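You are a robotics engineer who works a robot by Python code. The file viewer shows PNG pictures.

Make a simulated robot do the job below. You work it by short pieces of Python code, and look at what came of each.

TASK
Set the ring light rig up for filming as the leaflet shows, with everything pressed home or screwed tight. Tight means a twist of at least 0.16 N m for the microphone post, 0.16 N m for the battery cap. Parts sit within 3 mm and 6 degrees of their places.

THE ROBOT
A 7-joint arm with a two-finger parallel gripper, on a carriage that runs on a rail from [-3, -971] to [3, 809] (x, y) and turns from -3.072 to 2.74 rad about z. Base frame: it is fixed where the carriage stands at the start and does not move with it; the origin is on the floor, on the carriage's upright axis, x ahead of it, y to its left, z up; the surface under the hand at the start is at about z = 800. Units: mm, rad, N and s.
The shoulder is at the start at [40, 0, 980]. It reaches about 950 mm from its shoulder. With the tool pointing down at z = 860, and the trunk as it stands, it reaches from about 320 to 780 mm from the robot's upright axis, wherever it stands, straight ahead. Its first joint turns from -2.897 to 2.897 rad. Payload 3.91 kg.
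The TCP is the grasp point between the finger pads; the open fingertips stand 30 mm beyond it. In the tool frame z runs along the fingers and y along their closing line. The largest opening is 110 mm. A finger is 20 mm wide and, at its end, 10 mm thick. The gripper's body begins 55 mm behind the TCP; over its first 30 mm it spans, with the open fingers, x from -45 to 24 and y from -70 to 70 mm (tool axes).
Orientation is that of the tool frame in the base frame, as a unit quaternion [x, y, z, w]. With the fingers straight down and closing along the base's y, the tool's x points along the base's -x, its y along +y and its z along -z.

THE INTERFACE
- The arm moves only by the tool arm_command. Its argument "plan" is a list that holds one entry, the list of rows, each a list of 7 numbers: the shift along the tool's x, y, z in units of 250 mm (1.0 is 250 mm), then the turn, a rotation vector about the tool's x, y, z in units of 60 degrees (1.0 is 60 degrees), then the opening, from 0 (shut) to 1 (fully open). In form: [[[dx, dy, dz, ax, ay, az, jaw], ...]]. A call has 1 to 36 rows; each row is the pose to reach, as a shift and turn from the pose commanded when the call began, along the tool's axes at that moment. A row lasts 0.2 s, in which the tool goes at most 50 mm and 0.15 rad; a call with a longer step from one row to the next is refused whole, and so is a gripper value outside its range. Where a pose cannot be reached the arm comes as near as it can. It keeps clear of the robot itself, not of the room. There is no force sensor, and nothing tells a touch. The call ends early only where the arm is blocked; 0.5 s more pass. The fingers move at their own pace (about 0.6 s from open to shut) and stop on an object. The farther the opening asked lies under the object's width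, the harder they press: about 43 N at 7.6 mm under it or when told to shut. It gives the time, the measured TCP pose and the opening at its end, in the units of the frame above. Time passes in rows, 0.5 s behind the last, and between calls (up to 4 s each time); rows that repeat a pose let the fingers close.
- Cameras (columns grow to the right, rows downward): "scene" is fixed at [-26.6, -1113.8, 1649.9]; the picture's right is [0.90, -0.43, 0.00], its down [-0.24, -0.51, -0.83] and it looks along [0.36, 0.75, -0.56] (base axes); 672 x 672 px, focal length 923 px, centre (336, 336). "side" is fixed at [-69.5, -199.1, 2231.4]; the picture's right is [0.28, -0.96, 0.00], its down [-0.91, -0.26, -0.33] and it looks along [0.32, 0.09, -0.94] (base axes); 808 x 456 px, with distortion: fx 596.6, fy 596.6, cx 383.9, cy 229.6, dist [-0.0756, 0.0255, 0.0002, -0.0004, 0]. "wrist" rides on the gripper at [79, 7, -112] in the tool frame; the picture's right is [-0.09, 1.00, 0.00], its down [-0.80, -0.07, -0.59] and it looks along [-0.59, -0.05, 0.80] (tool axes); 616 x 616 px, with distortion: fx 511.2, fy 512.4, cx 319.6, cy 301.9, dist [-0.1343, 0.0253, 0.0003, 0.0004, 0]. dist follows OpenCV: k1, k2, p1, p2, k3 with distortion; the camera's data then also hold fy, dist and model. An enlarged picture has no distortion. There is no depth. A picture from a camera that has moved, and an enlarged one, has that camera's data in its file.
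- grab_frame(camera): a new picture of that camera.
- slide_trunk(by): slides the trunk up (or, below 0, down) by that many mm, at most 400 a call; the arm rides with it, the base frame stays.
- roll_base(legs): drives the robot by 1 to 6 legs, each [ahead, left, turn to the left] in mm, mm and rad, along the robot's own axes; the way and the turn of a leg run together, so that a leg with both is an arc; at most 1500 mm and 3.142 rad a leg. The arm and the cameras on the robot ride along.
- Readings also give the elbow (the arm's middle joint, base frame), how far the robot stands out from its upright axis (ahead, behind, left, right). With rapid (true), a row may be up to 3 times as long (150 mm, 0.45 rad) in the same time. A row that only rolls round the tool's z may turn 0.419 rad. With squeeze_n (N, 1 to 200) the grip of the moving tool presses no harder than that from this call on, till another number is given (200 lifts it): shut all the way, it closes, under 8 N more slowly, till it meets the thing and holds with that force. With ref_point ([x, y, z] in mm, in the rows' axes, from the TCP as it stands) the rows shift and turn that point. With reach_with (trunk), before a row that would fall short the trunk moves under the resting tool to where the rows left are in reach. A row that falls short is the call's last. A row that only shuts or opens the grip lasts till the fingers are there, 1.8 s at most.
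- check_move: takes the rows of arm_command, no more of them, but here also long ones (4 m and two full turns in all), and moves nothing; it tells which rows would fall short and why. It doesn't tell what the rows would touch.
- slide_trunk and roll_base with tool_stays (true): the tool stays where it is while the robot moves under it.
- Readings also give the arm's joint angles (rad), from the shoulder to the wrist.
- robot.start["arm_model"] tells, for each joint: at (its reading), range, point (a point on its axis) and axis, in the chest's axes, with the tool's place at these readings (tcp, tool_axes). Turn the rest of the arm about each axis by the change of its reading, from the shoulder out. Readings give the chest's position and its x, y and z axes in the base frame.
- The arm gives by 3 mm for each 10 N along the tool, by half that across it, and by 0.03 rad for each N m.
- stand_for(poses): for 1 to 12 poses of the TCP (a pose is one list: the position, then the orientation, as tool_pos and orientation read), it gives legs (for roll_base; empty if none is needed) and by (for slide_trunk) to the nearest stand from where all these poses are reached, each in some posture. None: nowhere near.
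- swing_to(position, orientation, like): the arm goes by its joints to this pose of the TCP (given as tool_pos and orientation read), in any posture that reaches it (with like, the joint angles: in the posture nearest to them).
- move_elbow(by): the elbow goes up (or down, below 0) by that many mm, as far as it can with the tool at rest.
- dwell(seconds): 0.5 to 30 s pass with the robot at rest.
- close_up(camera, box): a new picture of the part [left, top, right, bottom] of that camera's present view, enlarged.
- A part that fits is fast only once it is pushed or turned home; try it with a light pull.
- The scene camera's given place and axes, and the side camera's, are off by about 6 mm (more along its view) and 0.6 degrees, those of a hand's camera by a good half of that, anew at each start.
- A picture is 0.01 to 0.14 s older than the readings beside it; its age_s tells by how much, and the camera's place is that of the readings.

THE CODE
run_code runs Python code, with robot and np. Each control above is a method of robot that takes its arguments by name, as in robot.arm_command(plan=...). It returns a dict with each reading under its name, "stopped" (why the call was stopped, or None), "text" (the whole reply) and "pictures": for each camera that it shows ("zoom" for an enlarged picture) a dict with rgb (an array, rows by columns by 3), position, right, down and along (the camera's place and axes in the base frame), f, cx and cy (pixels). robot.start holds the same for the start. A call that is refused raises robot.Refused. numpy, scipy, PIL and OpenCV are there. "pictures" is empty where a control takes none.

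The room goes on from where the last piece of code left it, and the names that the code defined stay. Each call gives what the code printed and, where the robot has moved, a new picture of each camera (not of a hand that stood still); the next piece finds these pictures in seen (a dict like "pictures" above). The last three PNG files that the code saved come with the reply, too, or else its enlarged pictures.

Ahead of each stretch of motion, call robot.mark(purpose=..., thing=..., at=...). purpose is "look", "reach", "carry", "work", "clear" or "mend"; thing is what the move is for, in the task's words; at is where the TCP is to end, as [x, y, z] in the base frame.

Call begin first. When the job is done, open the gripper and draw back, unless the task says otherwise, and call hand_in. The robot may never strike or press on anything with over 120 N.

Request:
begin()

```text
The code runs in /workdir/runs/start0.
t: 0.0
tool_pos: [442.7, -213.3, 1063.8]
orientation: [0.0, 1.0, 0.0, 0.0]
finger_gap: 110.1
joint angles: [0.497, 0.173, 0.012, 1.721, -0.002, 1.248, -0.485]
elbow: [132.3, -48.8, 1346.9]
trunk travel left (down, up): [-425.0, 165.0]
robot x, y, heading: [-2.1, -0.8, -0.001]
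stands out: [496.0, 209.0, 1019.0, 1182.0]
chest position: [0.6, -0.7, 980.3]
chest axes: [[1.0, 0.0, 0.0], [0.0, 1.0, 0.0], [0.0, 0.0, 1.0]]
at 0 s; pictures: scene, wrist, side
```

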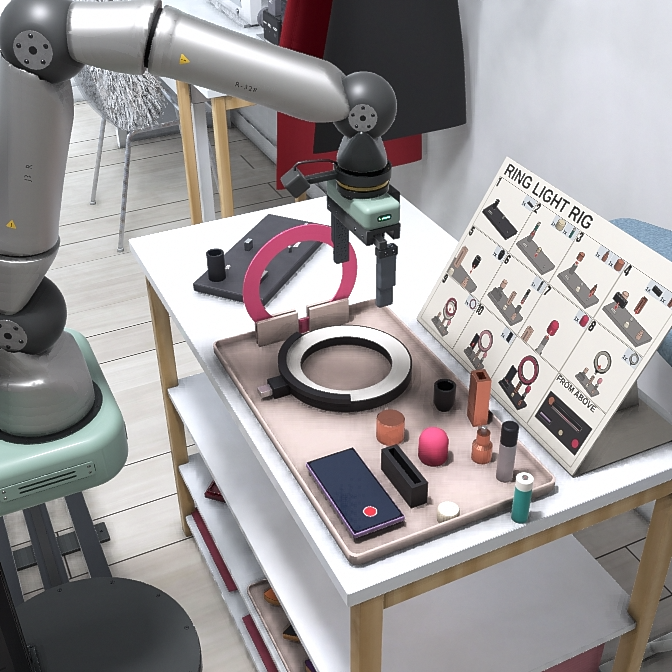

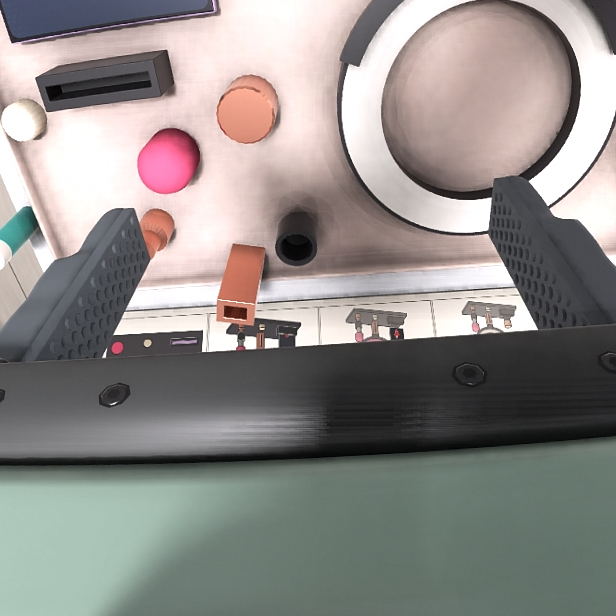

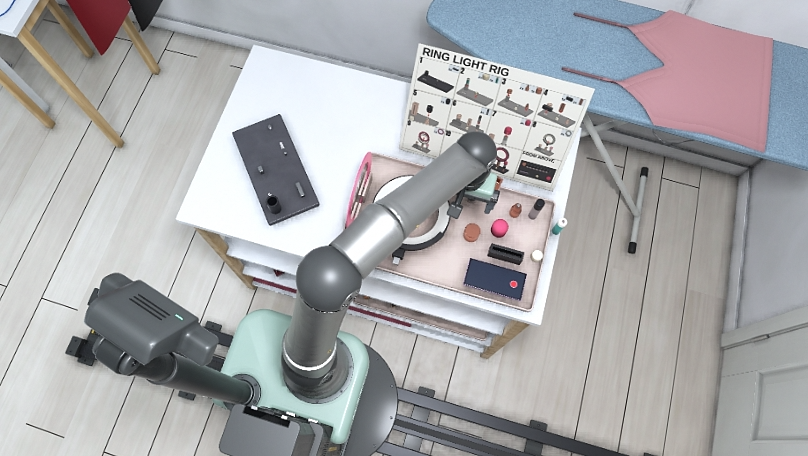

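```python
from PIL import Image
import json
print({k:(v if k!='pictures' else list(v.keys())) for k,v in robot.start.items()})
def cu(cam,box,name=None):
    r=robot.close_up(camera=cam,box=box)
    p=r['pictures']['zoom']
    if name: Image.fromarray(p['rgb']).save(name)
    return p
z1=cu('scene',[410,150,672,480],'a.png')
print({k:(v if k!='rgb' else v.shape) for k,v in z1.items()})
z2=cu('side',[395,35,605,200],'b.png')
```

```text
{'stopped': None, 'text': 't: 0.0\ntool_pos: [442.7, -213.3, 1063.8]\norientation: [0.0, 1.0, 0.0, 0.0]\nfinger_gap: 110.1\njoint angles: [0.497, 0.173, 0.012, 1.721, -0.002, 1.248, -0.485]\nelbow: [132.3, -48.8, 1346.9]\ntrunk travel left (down, up): [-425.0, 165.0]\nrobot x, y, heading: [-2.1, -0.8, -0.001]\nstands out: [496.0, 209.0, 1019.0, 1182.0]\nchest position: [0.6, -0.7, 980.3]\nchest axes: [[1.0, 0.0, 0.0], [0.0, 1.0, 0.0], [0.0, 0.0, 1.0]]', 't': 0.0, 'tool_pos': [442.7, -213.3, 1063.8], 'orientation': [0.0, 1.0, 0.0, 0.0], 'finger_gap': 110.1, 'joint angles': [0.497, 0.173, 0.012, 1.721, -0.002, 1.248, -0.485], 'elbow': [132.3, -48.8, 1346.9], 'trunk travel left (down, up)': [-425.0, 165.0], 'robot x, y, heading': [-2.1, -0.8, -0.001], 'stands out': [496.0, 209.0, 1019.0, 1182.0], 'chest position': [0.6, -0.7, 980.3], 'chest axes': [[1.0, 0.0, 0.0], [0.0, 1.0, 0.0], [0.0, 0.0, 1.0]], 'pictures': ['scene', 'wrist', 'side'], 'arm_model': {'at': [0.49777, 0.17331, 0.01204, 1.72089, -0.00192, 1.24721, -0.48538], 'range': [[-2.86234, 2.86234], [-1.46608, 2.05949], [-2.56563, 2.56563], [0.03491, 2.56563], [-2.86234, 2.86234], [-2.00713, 2.00713], [-3.00197, 3.00197]], 'point': [[40.0, 0.0, -160.0], [40.0, 0.0, 0.0], [57.3, -9.4, 112.3], [130.5, -48.7, 367.8], [237.7, -105.3, 367.0], [443.0, -213.6, 289.2], [443.0, -213.5, 219.2]],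 'axis': [[0.0, 0.0, -1.0], [0.4775, 0.8786, 0.0], [0.1515, -0.0824, 0.985], [0.467, 0.8842, 0.0021], [0.8387, -0.4422, -0.3179], [0.4665, 0.8845, 0.0002], [0.0002, 0.0001, -1.0]], 'slides': [False, False, False, False, False, False, False], 'tcp': [443.1, -213.5, 84.2], 'tool_axes': [[-1.0, -0.0001, -0.0002], [-0.0001, 1.0, 0.0001], [0.0002, 0.0001, -1.0]]}}
{'position': array([  -26.6, -1113.8,  1649.9]), 'right': array([ 0.9022, -0.4314,  0.    ]), 'down': array([-0.2417, -0.5055, -0.8283]), 'along': array([ 0.3573,  0.7473, -0.5603]), 'f': 1879.9, 'cx': -12.2, 'cy': 378.8, 'age_s': 0.063, 'rgb': (672, 672, 3)}
at 0 s; pictures: a.png, b.png
```

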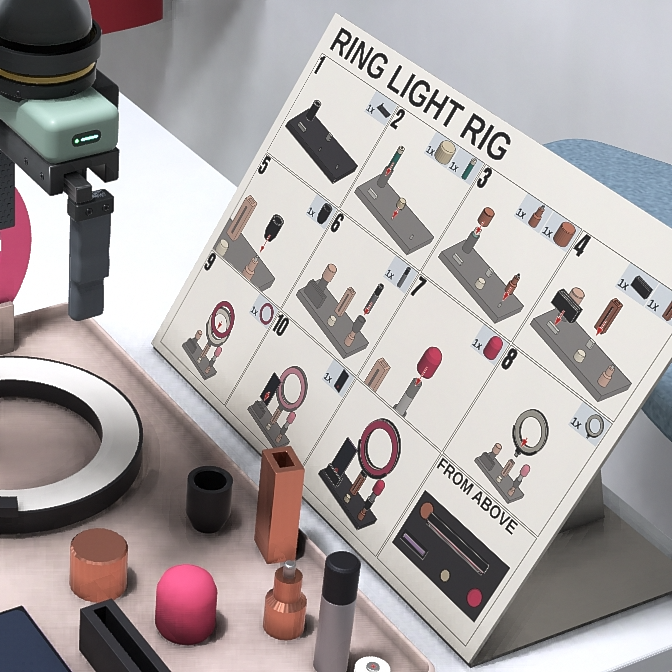

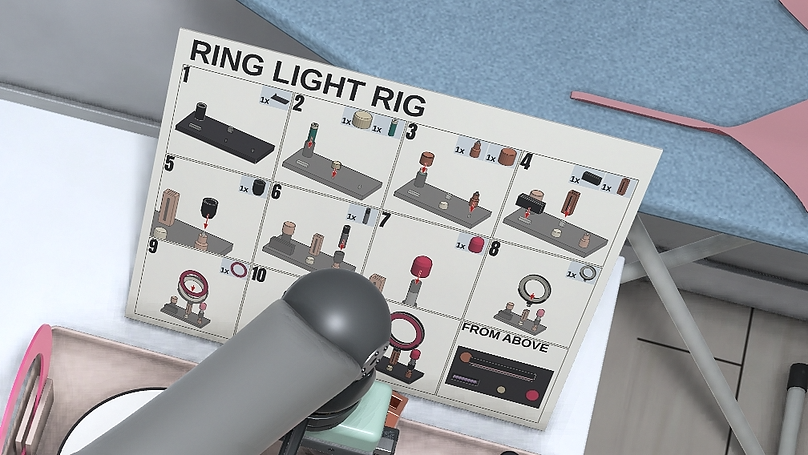

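```python
z=cu('side',[430,48,520,100],'a.png')
z=cu('side',[490,58,590,114],'b.png')
z=cu('side',[420,75,510,126],'c.png')
print(z['rgb'].shape)
```

```text
(455, 808, 3)
at 0 s; pictures: a.png, b.png, c.png
```

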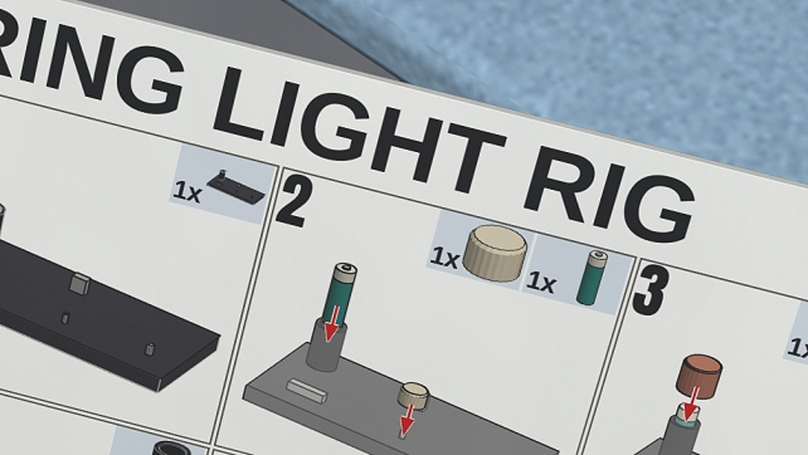

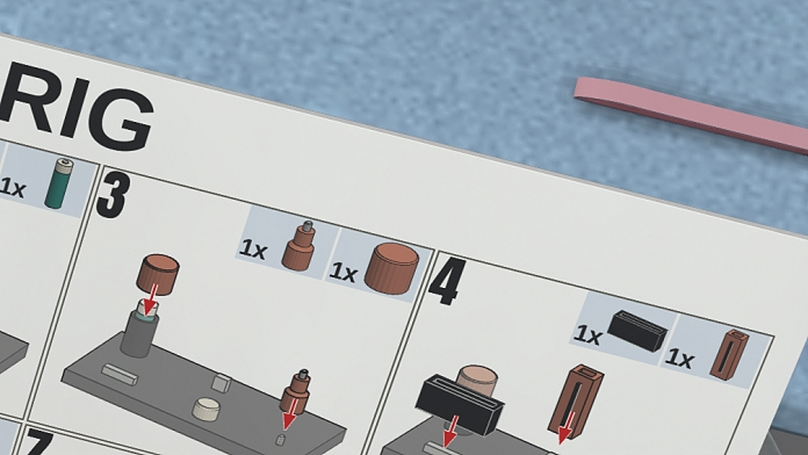

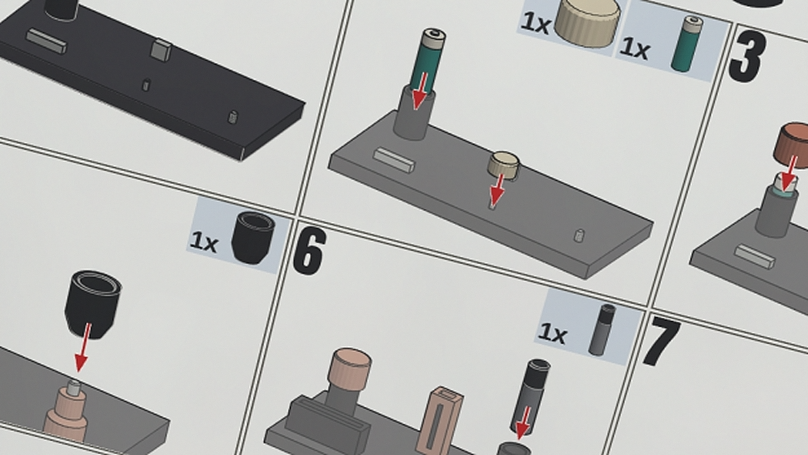

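```python
z=cu('scene',[470,170,580,280],'a.png')
z=cu('scene',[550,225,672,350],'b.png')
z=cu('scene',[440,230,560,350],'c.png')
```

```text
at 0 s; pictures: a.png, b.png, c.png
```

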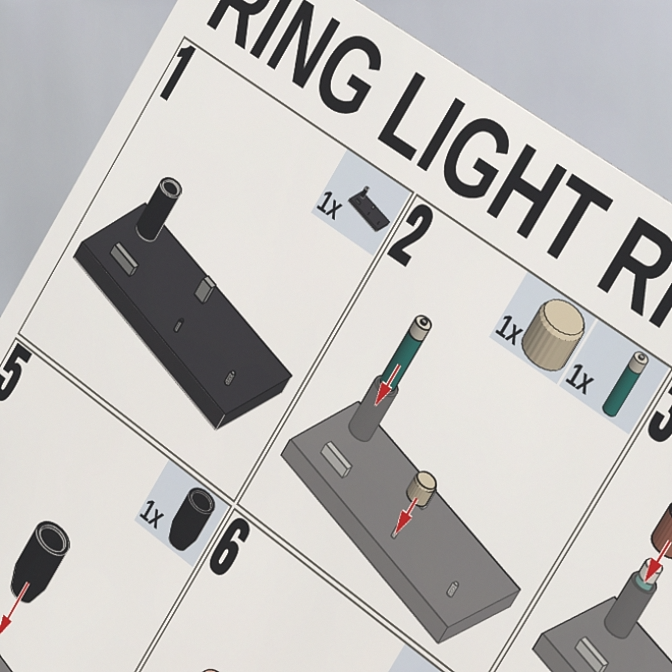

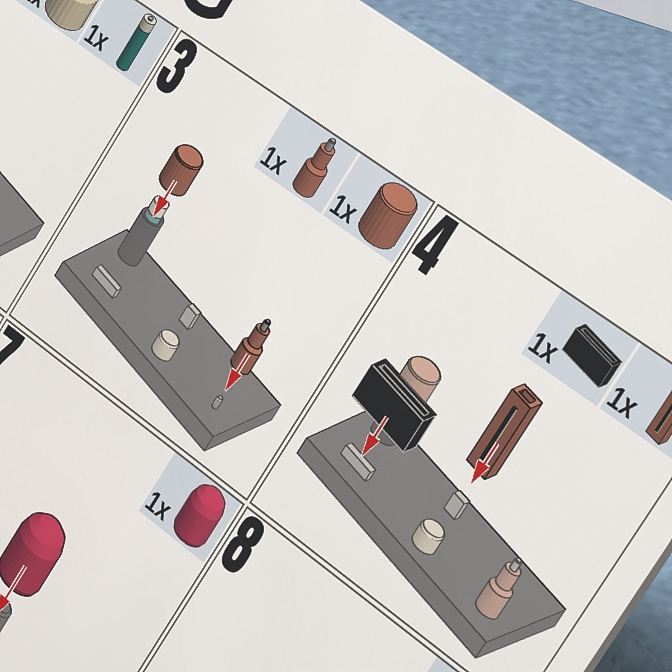

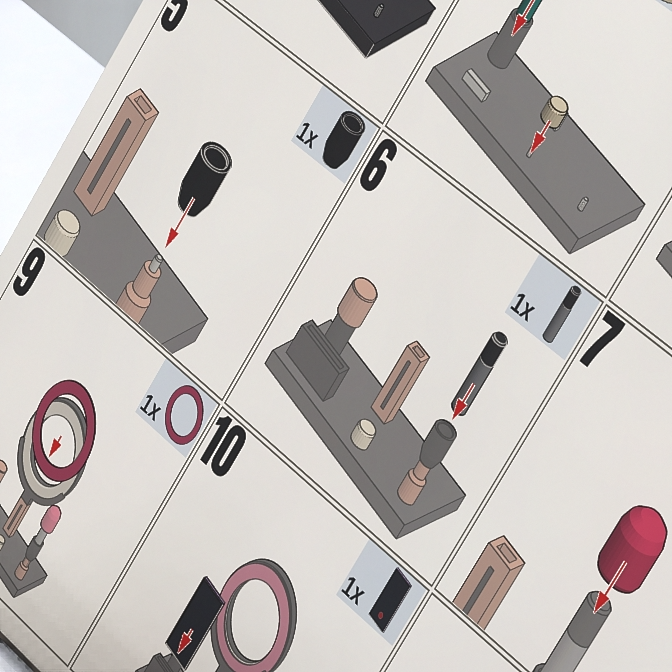

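```python
z=cu('scene',[420,275,520,375],'a.png')
z=cu('scene',[490,335,590,435],'b.png')
z=cu('scene',[530,335,650,465],'c.png')
```

```text
at 0 s; pictures: a.png, b.png, c.png
```

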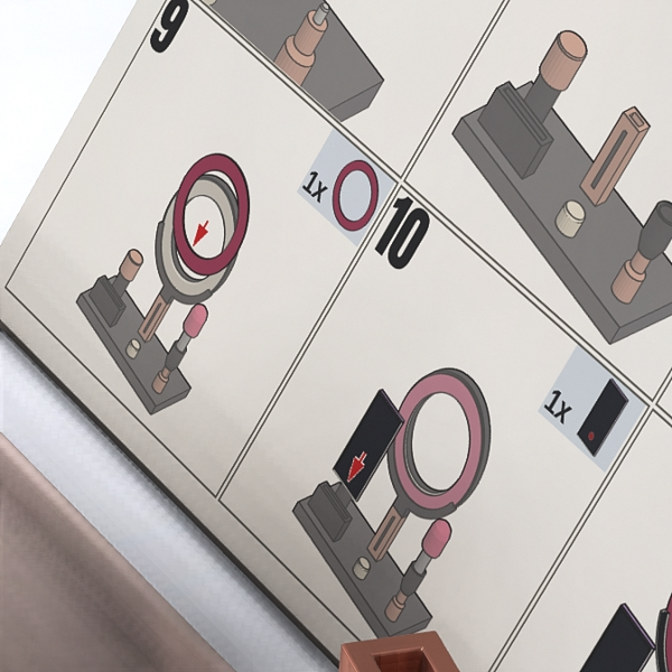

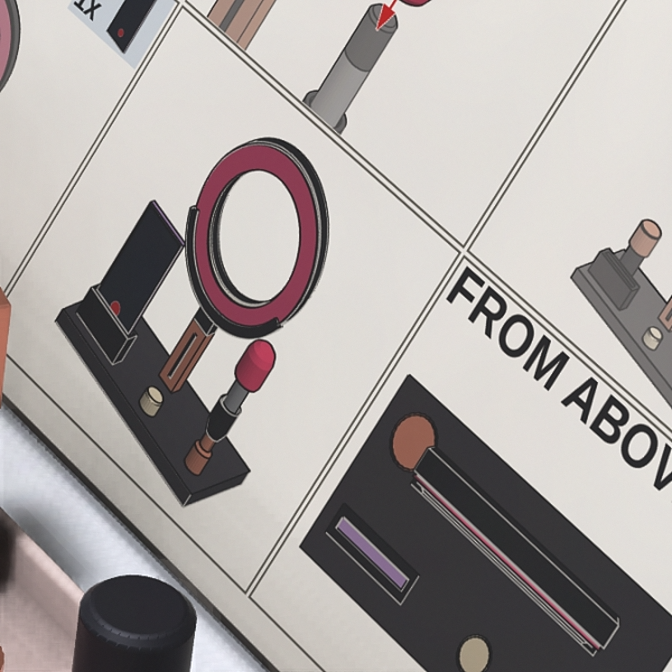

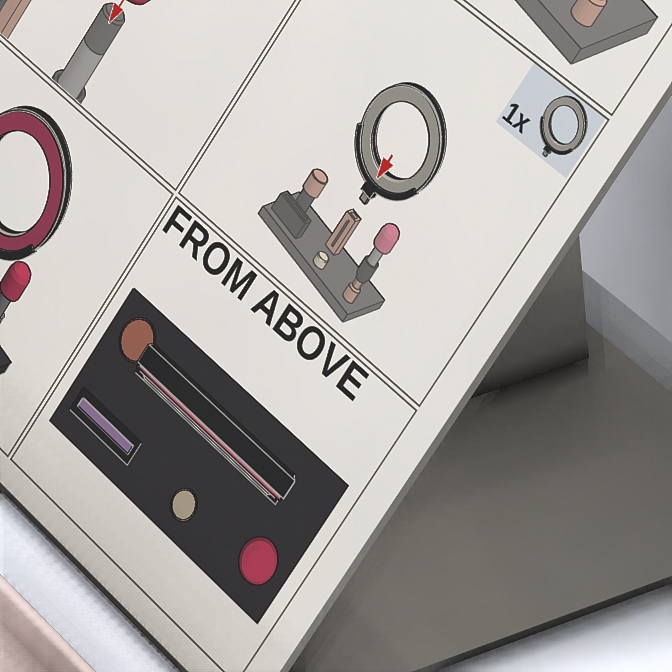

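```python
z=cu('side',[400,95,490,160],'a.png')
z=cu('side',[490,110,580,160],'b.png')
z=cu('side',[490,140,580,195],'c.png')
```

```text
at 0 s; pictures: a.png, b.png, c.png
```

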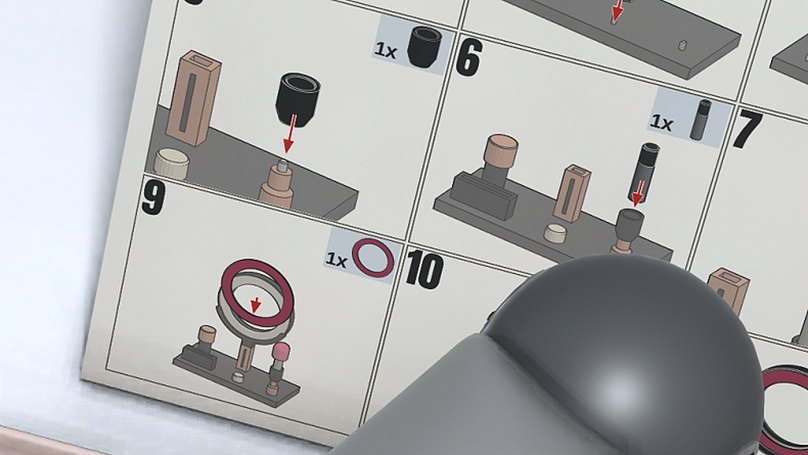

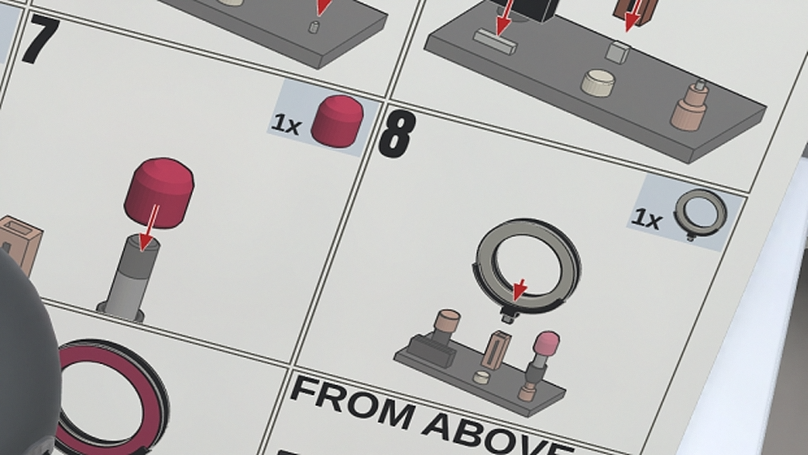

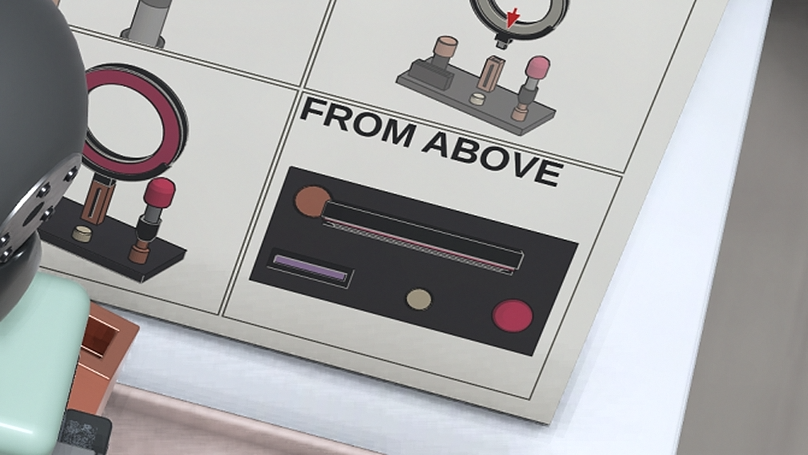

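```python
z=cu('scene',[180,190,370,380],'a.png')
z=cu('scene',[235,285,425,475],'b.png')
z=cu('scene',[365,355,555,545],'c.png')
```

```text
at 0 s; pictures: a.png, b.png, c.png
```

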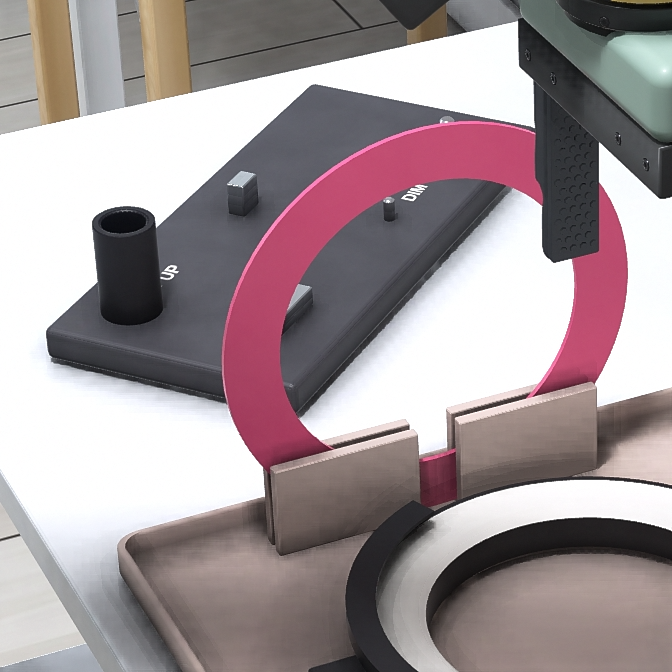

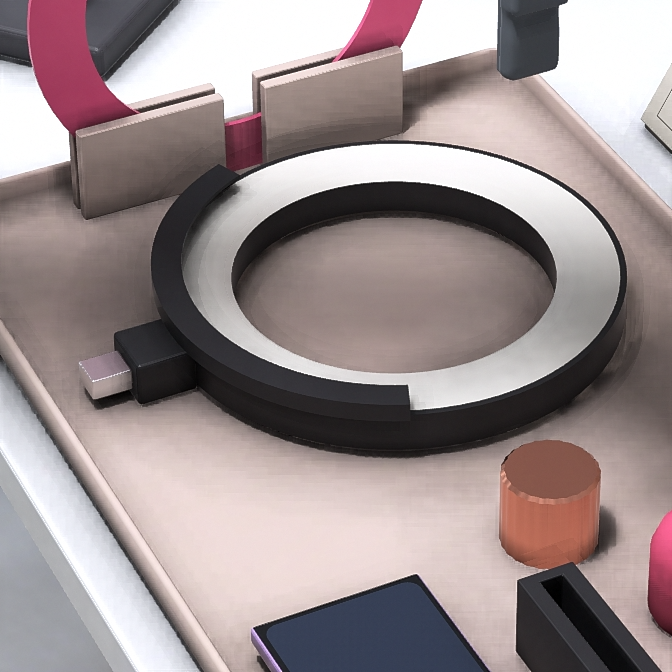

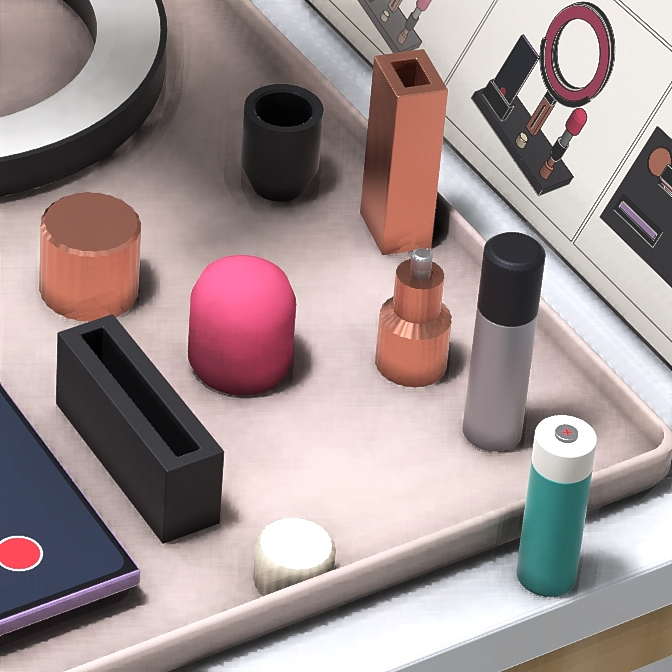

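```python
z=cu('side',[190,105,400,230],'a.png')
z=cu('side',[430,185,590,310],'b.png')
z=cu('side',[330,140,480,280],'c.png')
```

```text
at 0 s; pictures: a.png, b.png, c.png
```

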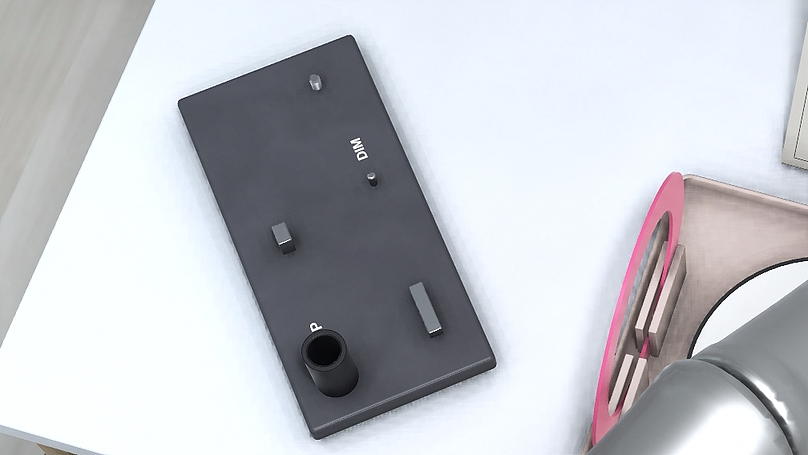

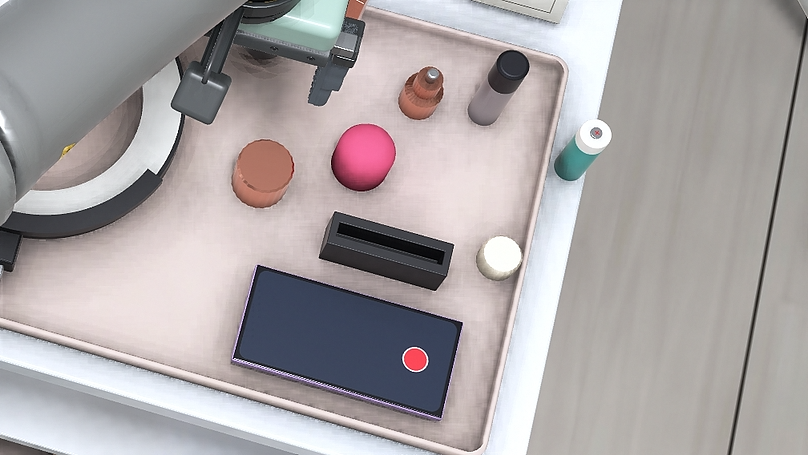

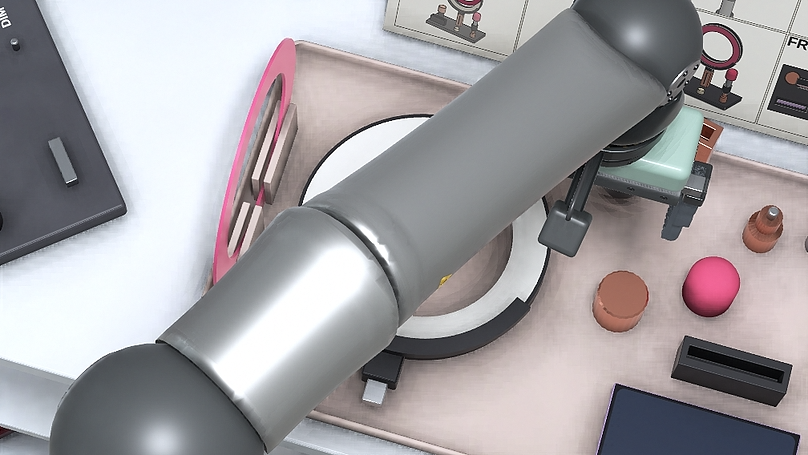

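```python
z=cu('wrist',[0,0,320,320],'a.png')
z=cu('wrist',[130,170,330,370],'b.png')
z=cu('wrist',[300,0,616,316],'c.png')
```

```text
at 0 s; pictures: a.png, b.png, c.png
```

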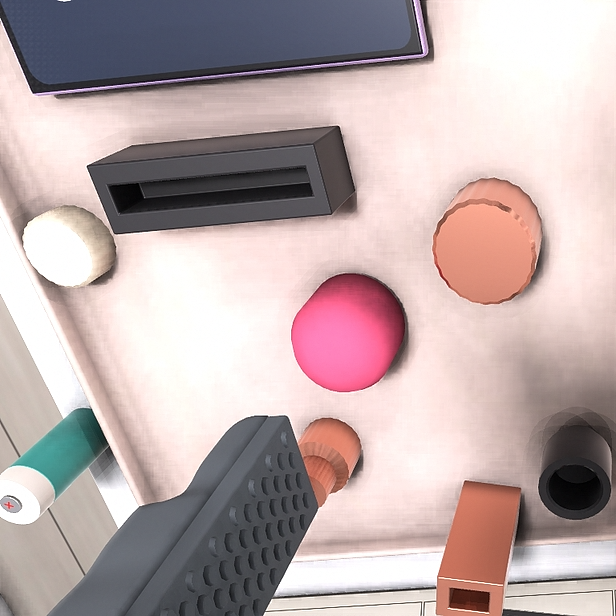

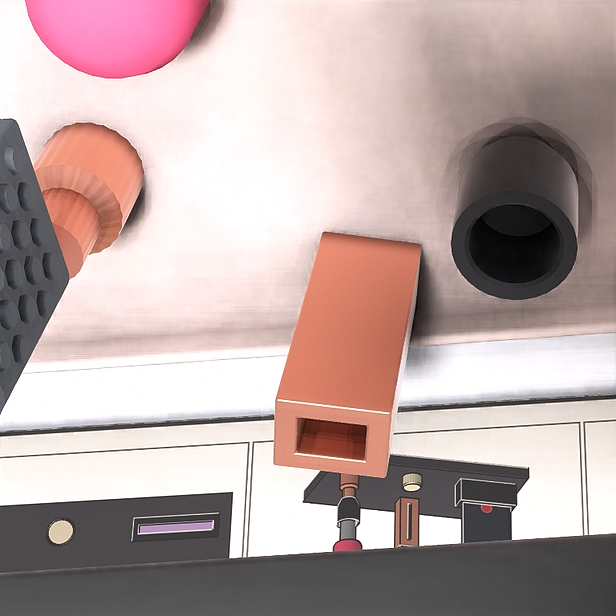

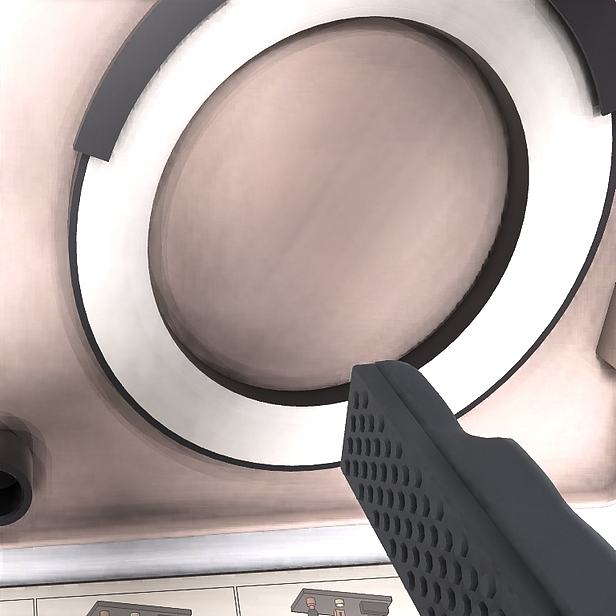

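```python
import time, cv2, pickle
from scipy.spatial.transform import Rotation as Rot
from scipy.optimize import least_squares
from scipy import ndimage as ndi
for c in ['scene','side','wrist']:
    p=robot.start['pictures'][c]
    print(c,{k:(v if k!='rgb' else v.shape) for k,v in p.items()})
t0=time.time()
r=robot.close_up(camera='wrist',box=[100,170,200,270])
print(time.time()-t0)
print({k:(v if k!='pictures' else None) for k,v in r.items()})
print({k:(v if k!='rgb' else v.shape) for k,v in r['pictures']['zoom'].items()})
r=robot.grab_frame(camera='wrist')
print({k:(v if k!='pictures' else None) for k,v in r.items()})
print([m for m in dir(robot) if not m.startswith('_')])
import os; print(os.cpu_count())
```

```text
scene {'position': array([  -26.6, -1113.8,  1649.9]), 'right': array([ 0.9022, -0.4314,  0.    ]), 'down': array([-0.2417, -0.5055, -0.8283]), 'along': array([ 0.3573,  0.7473, -0.5603]), 'f': 923.2, 'cx': 336.0, 'cy': 336.0, 'age_s': 0.063, 'rgb': (672, 672, 3)}
side {'position': array([ -69.5, -199.1, 2231.4]), 'right': array([ 0.2791, -0.9603,  0.    ]), 'down': array([-0.9051, -0.263 , -0.3341]), 'along': array([ 0.3208,  0.0932, -0.9425]), 'f': 596.6, 'cx': 383.9, 'cy': 229.6, 'fy': 596.6, 'dist': array([-0.0756,  0.0255,  0.0002, -0.0004,  0.    ]), 'model': 'radial', 'age_s': 0.1, 'rgb': (456, 808, 3)}
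wrist {'position': array([ 363.3, -207.4, 1175.3]), 'right': array([ 0.0889,  0.996 , -0.0012]), 'down': array([ 0.8007, -0.0707,  0.5948]), 'along': array([ 0.5923, -0.0538, -0.8039]), 'f': 511.2, 'cx': 319.6, 'cy': 301.9, 'fy': 512.4, 'dist': array([-0.1343,  0.0253,  0.0003,  0.0004,  0.    ]), 'model': 'radial', 'age_s': 0.051, 'rgb': (616, 616, 3)}
1.5076148509979248
{'stopped': None, 'text': '5.76 times; it has an f, cx and cy of its own', '5.76 times; it has an f, cx and cy of its own': '', 'pictures': None}
{'position': array([ 363.3, -207.4, 1175.3]), 'right': array([ 0.0889,  0.996 , -0.0012]), 'down': array([ 0.8007, -0.0707,  0.5948]), 'along': array([ 0.5923, -0.0538, -0.8039]), 'f': 2943.4, 'cx': 1310.3, 'cy': 792.8, 'age_s': 0.051, 'rgb': (616, 616, 3)}
{'stopped': None, 'text': 'taken', 'taken': '', 'pictures': None}
['Refused', 'start']
2
at 0 s; pictures: 025_zoom.png
```

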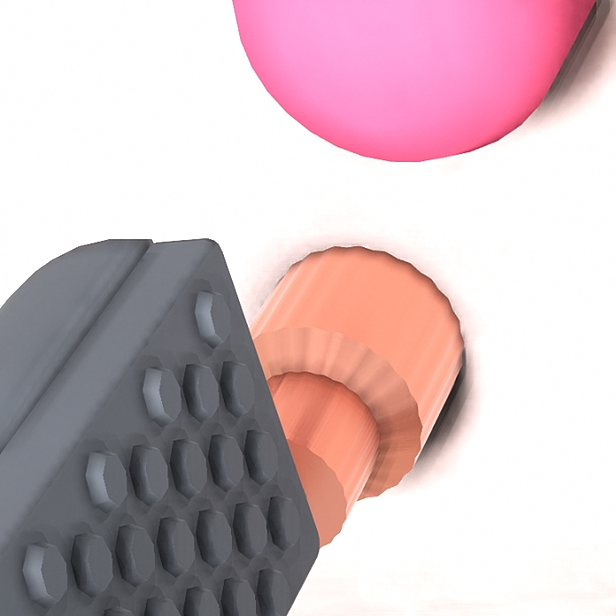

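```python
from PIL import ImageDraw
np.set_printoptions(precision=2,suppress=True,linewidth=160)
CORR={'scene':np.zeros(6),'side':np.zeros(6),'wrist':np.zeros(6)}
STATE={'pos':np.array(robot.start['tool_pos']),'q':np.array(robot.start['orientation']),'gap':robot.start['finger_gap'],'j':robot.start['joint angles']}
class Pic:
    def __init__(s,d,cam):
        s.d=d; s.cam=cam; s.rgb=np.array(d['rgb']); s.f=d['f']; s.fy=d.get('fy',d['f']); s.cx=d['cx']; s.cy=d['cy']; s.dist=d.get('dist',None)
        R=np.array([d['right'],d['down'],d['along']]).T
        u,_,vt=np.linalg.svd(R); s.R0=u@vt; s.p0=np.array(d['position'],float)
        s.tp=STATE['pos'].copy(); s.tR=Rot.from_quat(STATE['q']).as_matrix(); s.gap=STATE['gap']
        s.extra=None
    def pose(s,corr=None):
        c=(corr or CORR)[s.cam]
        R=s.R0@Rot.from_rotvec(c[3:]*1e-3).as_matrix(); p=s.p0+s.R0@c[:3]
        return R,p
    def proj(s,P,corr=None):
        R,p=s.pose(corr); X=(np.asarray(P,float)-p)@R
        x=X[...,0]/X[...,2]; y=X[...,1]/X[...,2]
        if s.dist is not None:
            k1,k2,p1,p2,k3=s.dist; r2=x*x+y*y; g=1+k1*r2+k2*r2*r2
            x,y=x*g+2*p1*x*y+p2*(r2+2*x*x), y*g+p1*(r2+2*y*y)+2*p2*x*y
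        return np.stack([s.f*x+s.cx,s.fy*y+s.cy],-1)
    def ray(s,uv,corr=None):
        R,p=s.pose(corr); uv=np.asarray(uv,float)
        if s.dist is not None:
            K=np.array([[s.f,0,s.cx],[0,s.fy,s.cy],[0,0,1]])
            n=cv2.undistortPointsIter(uv.reshape(-1,1,2),K,np.array(s.dist),None,None,(3,50,1e-9)).reshape(uv.shape)
        else: n=np.stack([(uv[...,0]-s.cx)/s.f,(uv[...,1]-s.cy)/s.fy],-1)
        d=np.concatenate([n,np.ones(n.shape[:-1]+(1,))],-1)@R.T
        return p,d/np.linalg.norm(d,axis=-1,keepdims=True)
    def onz(s,uv,z,corr=None):
        p,d=s.ray(uv,corr); return p+d*((z-p[2])/d[...,2])[...,None]
def Z(cam,box):
    r=robot.close_up(camera=cam,box=[int(round(b)) for b in box]); return Pic(r['pictures']['zoom'],cam)
def G(cam):
    r=robot.grab_frame(camera=cam); return Pic(r['pictures'][cam],cam)
FULL={c:Pic(robot.start['pictures'][c],c) for c in ['scene','side','wrist']}
SIZE={'scene':(672,672),'side':(808,456),'wrist':(616,616)}
def ZP(cam,P,k=6.0,full=None):
    full=full or (FULL[cam] if cam!='wrist' else G('wrist'))
    u,v=full.proj(P); W,H=SIZE[cam]; w,h=W/k,H/k
    l=np.clip(u-w/2,0,W-w); t=np.clip(v-h/2,0,H-h)
    return Z(cam,[l,t,l+w,t+h])
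def tri(obs,corr=None):
    A=np.zeros((3,3)); b=np.zeros(3); L=[]
    for pic,uv in obs:
        p,d=pic.ray(np.array(uv,float),corr); M=np.eye(3)-np.outer(d,d); A+=M; b+=M@p; L.append((M,p))
    X=np.linalg.solve(A,b); return X,np.array([np.linalg.norm(M@(X-p)) for M,p in L])
def save(im,name):
    if isinstance(im,Pic): im=im.rgb
    Image.fromarray(np.asarray(im)).save(name)
def gam(im,g=0.6): return (255*(np.asarray(im)/255.)**g).astype(np.uint8)
def mosaic(ims,cols=2):
    ims=[i.rgb if isinstance(i,Pic) else np.asarray(i) for i in ims]
    h=max(i.shape[0] for i in ims); w=max(i.shape[1] for i in ims); rows=(len(ims)+cols-1)//cols
    M=np.zeros((rows*h,cols*w,3),np.uint8)
    for k,i in enumerate(ims): M[(k//cols)*h:(k//cols)*h+i.shape[0],(k%cols)*w:(k%cols)*w+i.shape[1]]=i
    return M
S0={}
S0['sc_base1']=Z('scene',[185,210,297,322]); S0['sc_base2']=Z('scene',[235,195,347,307])
S0['sd_base1']=Z('side',[210,160,345,236]); S0['sd_base2']=Z('side',[205,108,340,184])
save(S0['sc_base1'],'a.png'); save(S0['sd_base1'],'b.png'); save(S0['sd_base2'],'c.png')
```

```text
at 0 s; pictures: a.png, b.png, c.png
```

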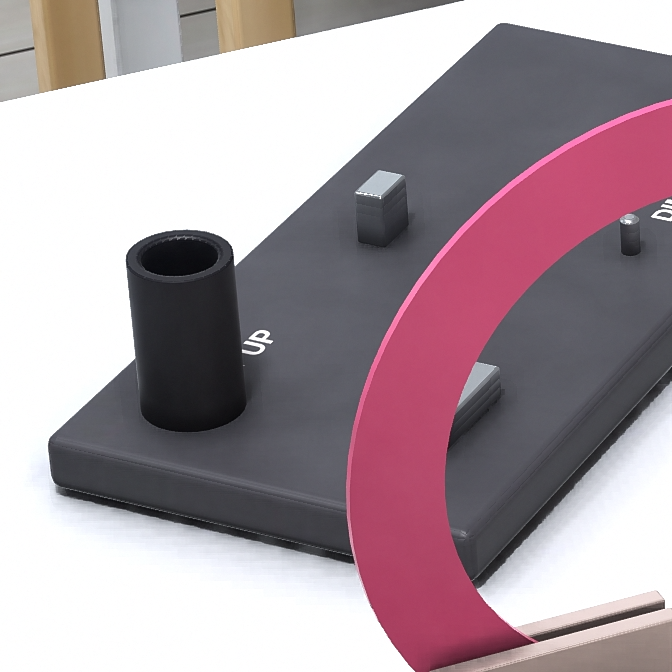

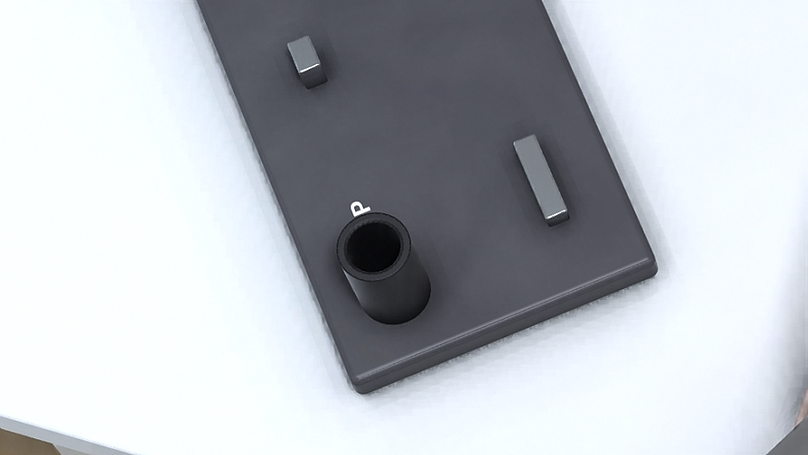

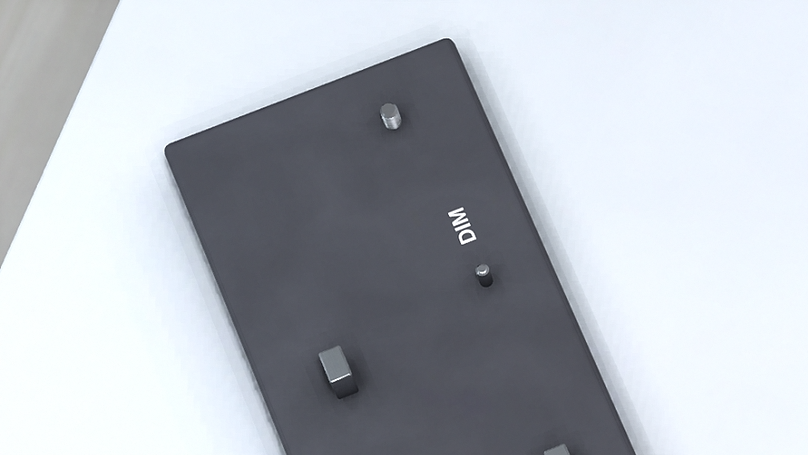

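```python
S0['sc_p1']=Z('scene',[445,415,557,527]); S0['sc_p2']=Z('scene',[400,360,512,472]); S0['sc_p3']=Z('scene',[365,400,477,527])
save(S0['sc_p1'],'a.png'); save(S0['sc_p2'],'b.png'); save(S0['sc_p3'],'c.png')
```

```text
at 0 s; pictures: a.png, b.png, c.png
```

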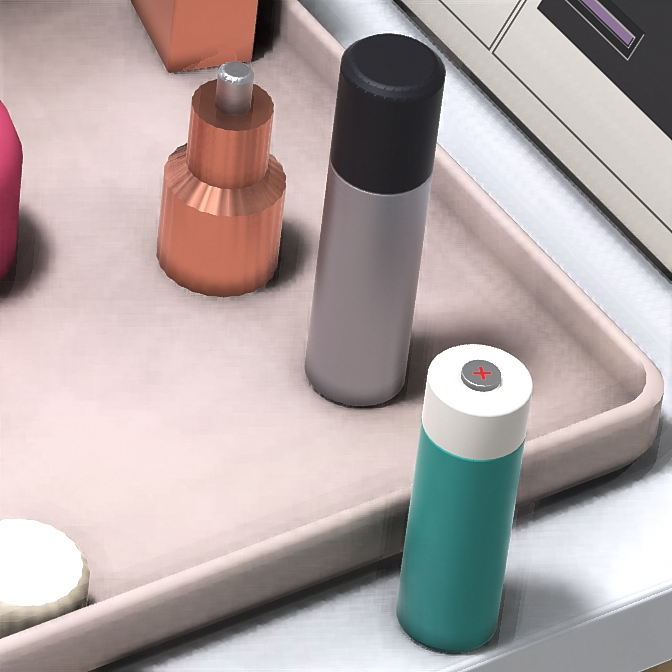

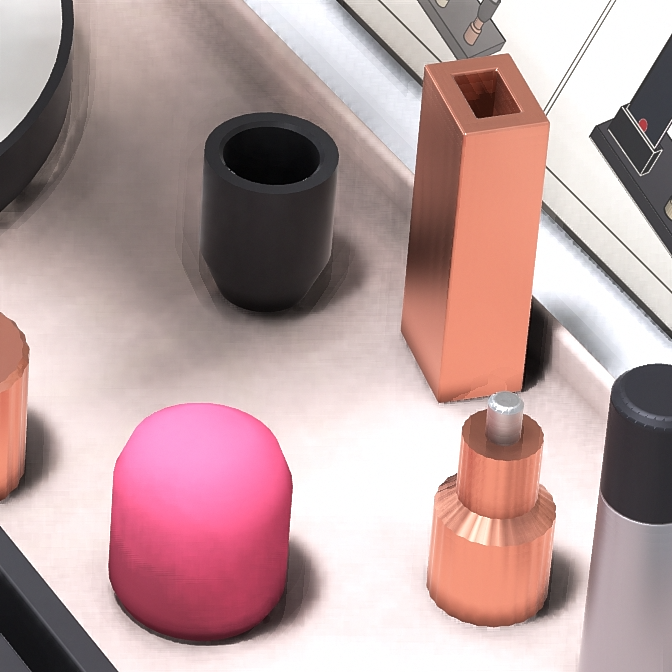

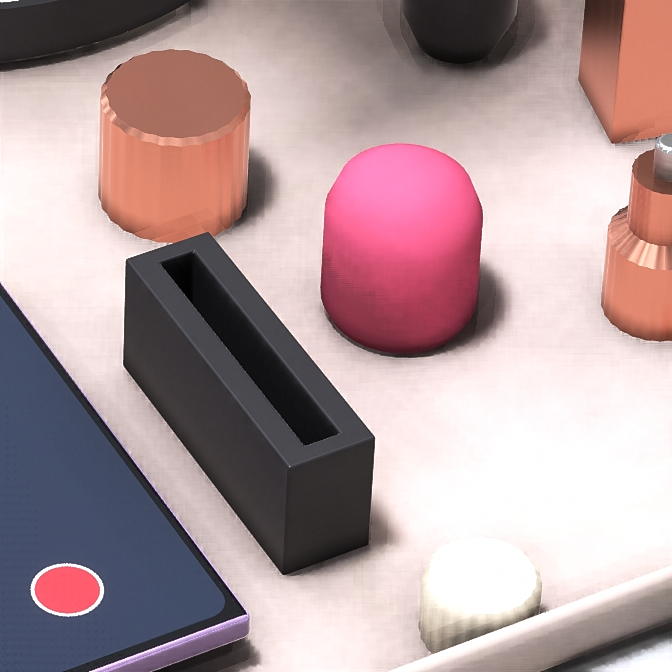

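```python
S0['sd_p1']=Z('side',[450,170,585,246]); S0['sd_p2']=Z('side',[440,230,575,306]); S0['sc_ph']=Z('scene',[300,435,412,547])
save(S0['sd_p1'],'a.png'); save(S0['sd_p2'],'b.png'); save(S0['sc_ph'],'c.png')
```

```text
at 0 s; pictures: a.png, b.png, c.png
```

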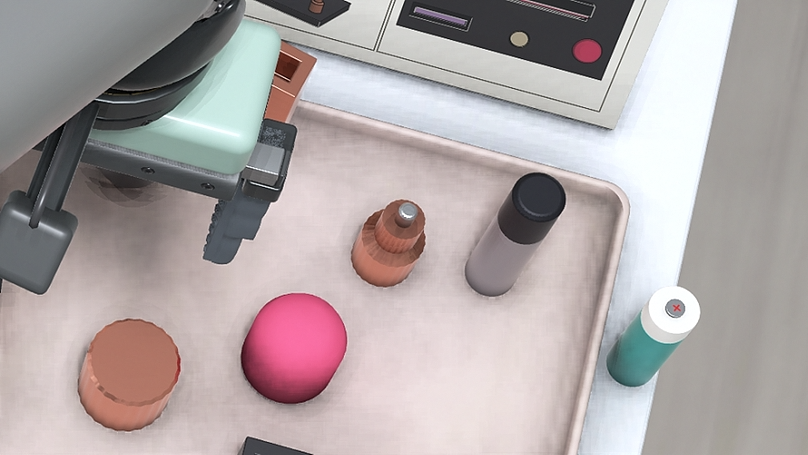

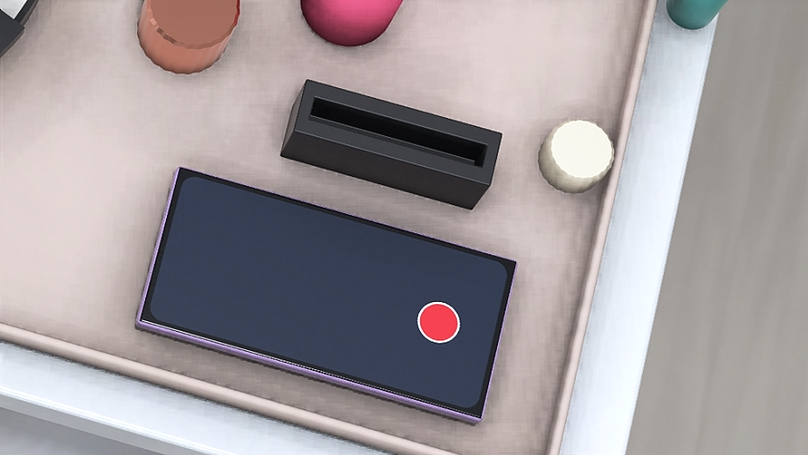

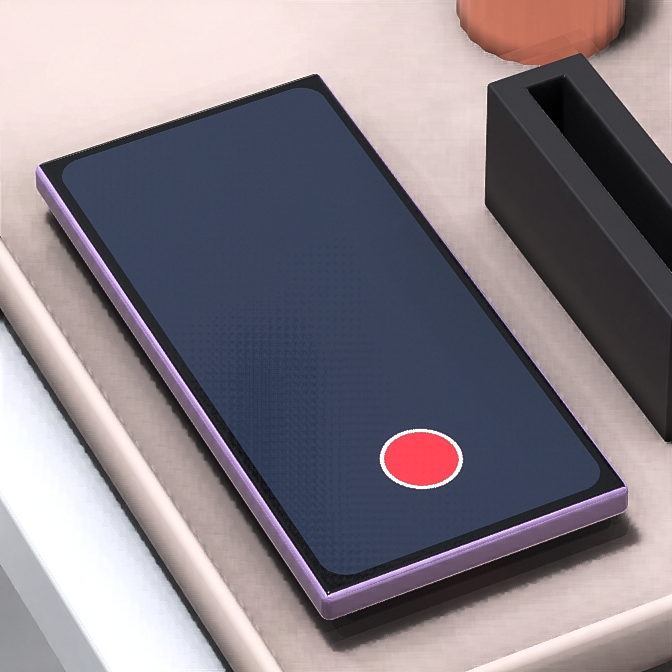

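```python
S0['w1']=Z('wrist',[0,30,180,210]); S0['w2']=Z('wrist',[0,190,105,295]); S0['w3']=Z('wrist',[205,205,330,330]); S0['w4']=Z('wrist',[190,55,300,165]);S0['w5']=Z('wrist',[0,0,230,230])
save(S0['w1'],'a.png'); save(S0['w2'],'b.png'); save(S0['w3'],'c.png')
```

```text
at 0 s; pictures: a.png, b.png, c.png
```

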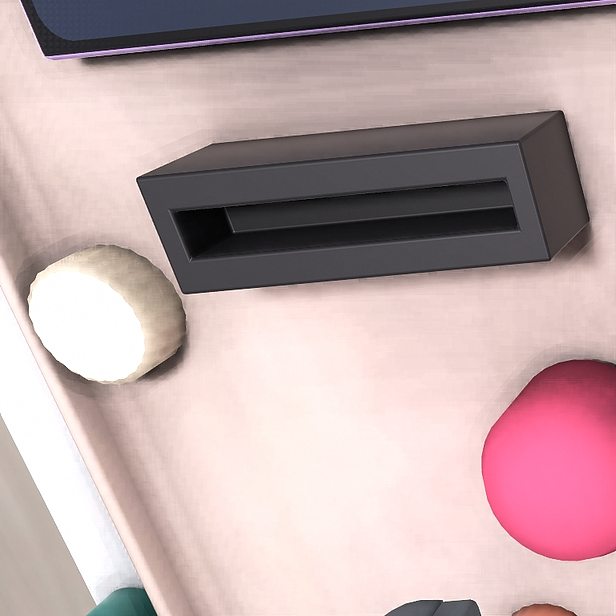

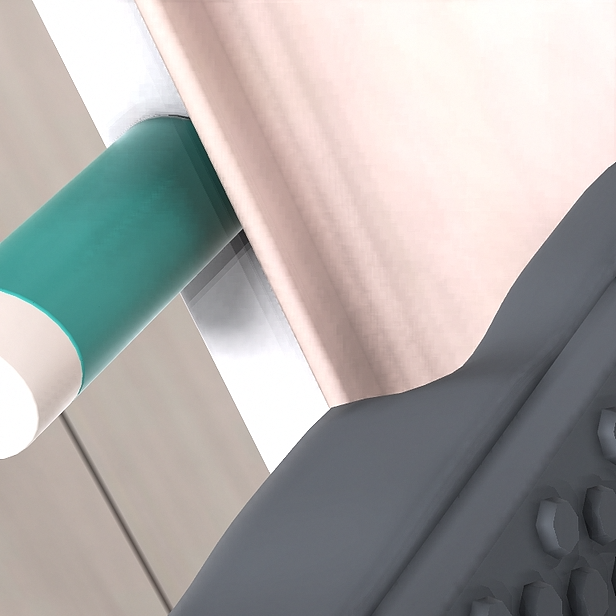

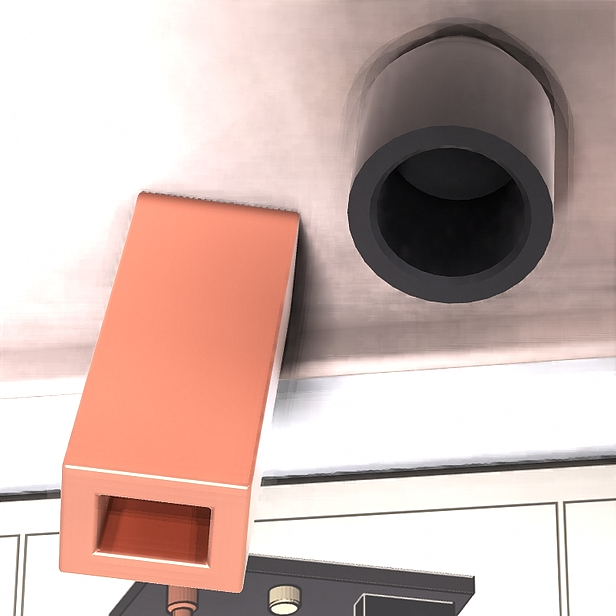

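```python
S0['sc_g']=Z('scene',[310,200,422,312]); S0['w6']=Z('wrist',[0,0,320,320]); S0['w7']=Z('wrist',[470,160,573,263]); S0['w8']=Z('wrist',[70,190,173,293])
save(S0['sc_g'],'a.png'); save(S0['w7'],'b.png'); save(S0['w8'],'c.png')
T=STATE['pos']; R=Rot.from_quat(STATE['q']).as_matrix()
for sx in (-10,10):
  for sy in (-65,-55,55,65):
    P=T+R@np.array([sx,sy,30]); print(sx,sy,S0['sc_g'].proj(P),S0['w7'].proj(P),S0['w8'].proj(P),S0['sd_p1'].proj(P))
```

```text
-10 -65 [505.6  680.72] [-1855.19   695.91] [400.53 528.28] [215.35 215.31]
-10 -55 [482.52 657.21] [-1694.8   683.9] [562.39 516.15] [188.69 208.22]
-10 55 [247.11 417.53] [138.95 546.57] [2412.95  377.56] [-102.06  131.01]
-10 65 [227.26 397.31] [312.24 533.59] [2587.82  364.47] [-128.27  124.05]
10 -65 [419.65 703.48] [-1962.89   404.82] [291.84 234.51] [203.05 264.31]
10 -55 [396.98 679.68] [-1790.85   390.91] [465.46 220.48] [176.27 257.16]
10 55 [165.94 437.08] [181.88 231.5 ] [2456.27   59.6 ] [-115.83  179.17]
10 65 [146.47 416.64] [368.85 216.39] [2644.96   44.36] [-142.15  172.15]
at 0 s; pictures: a.png, b.png, c.png
```

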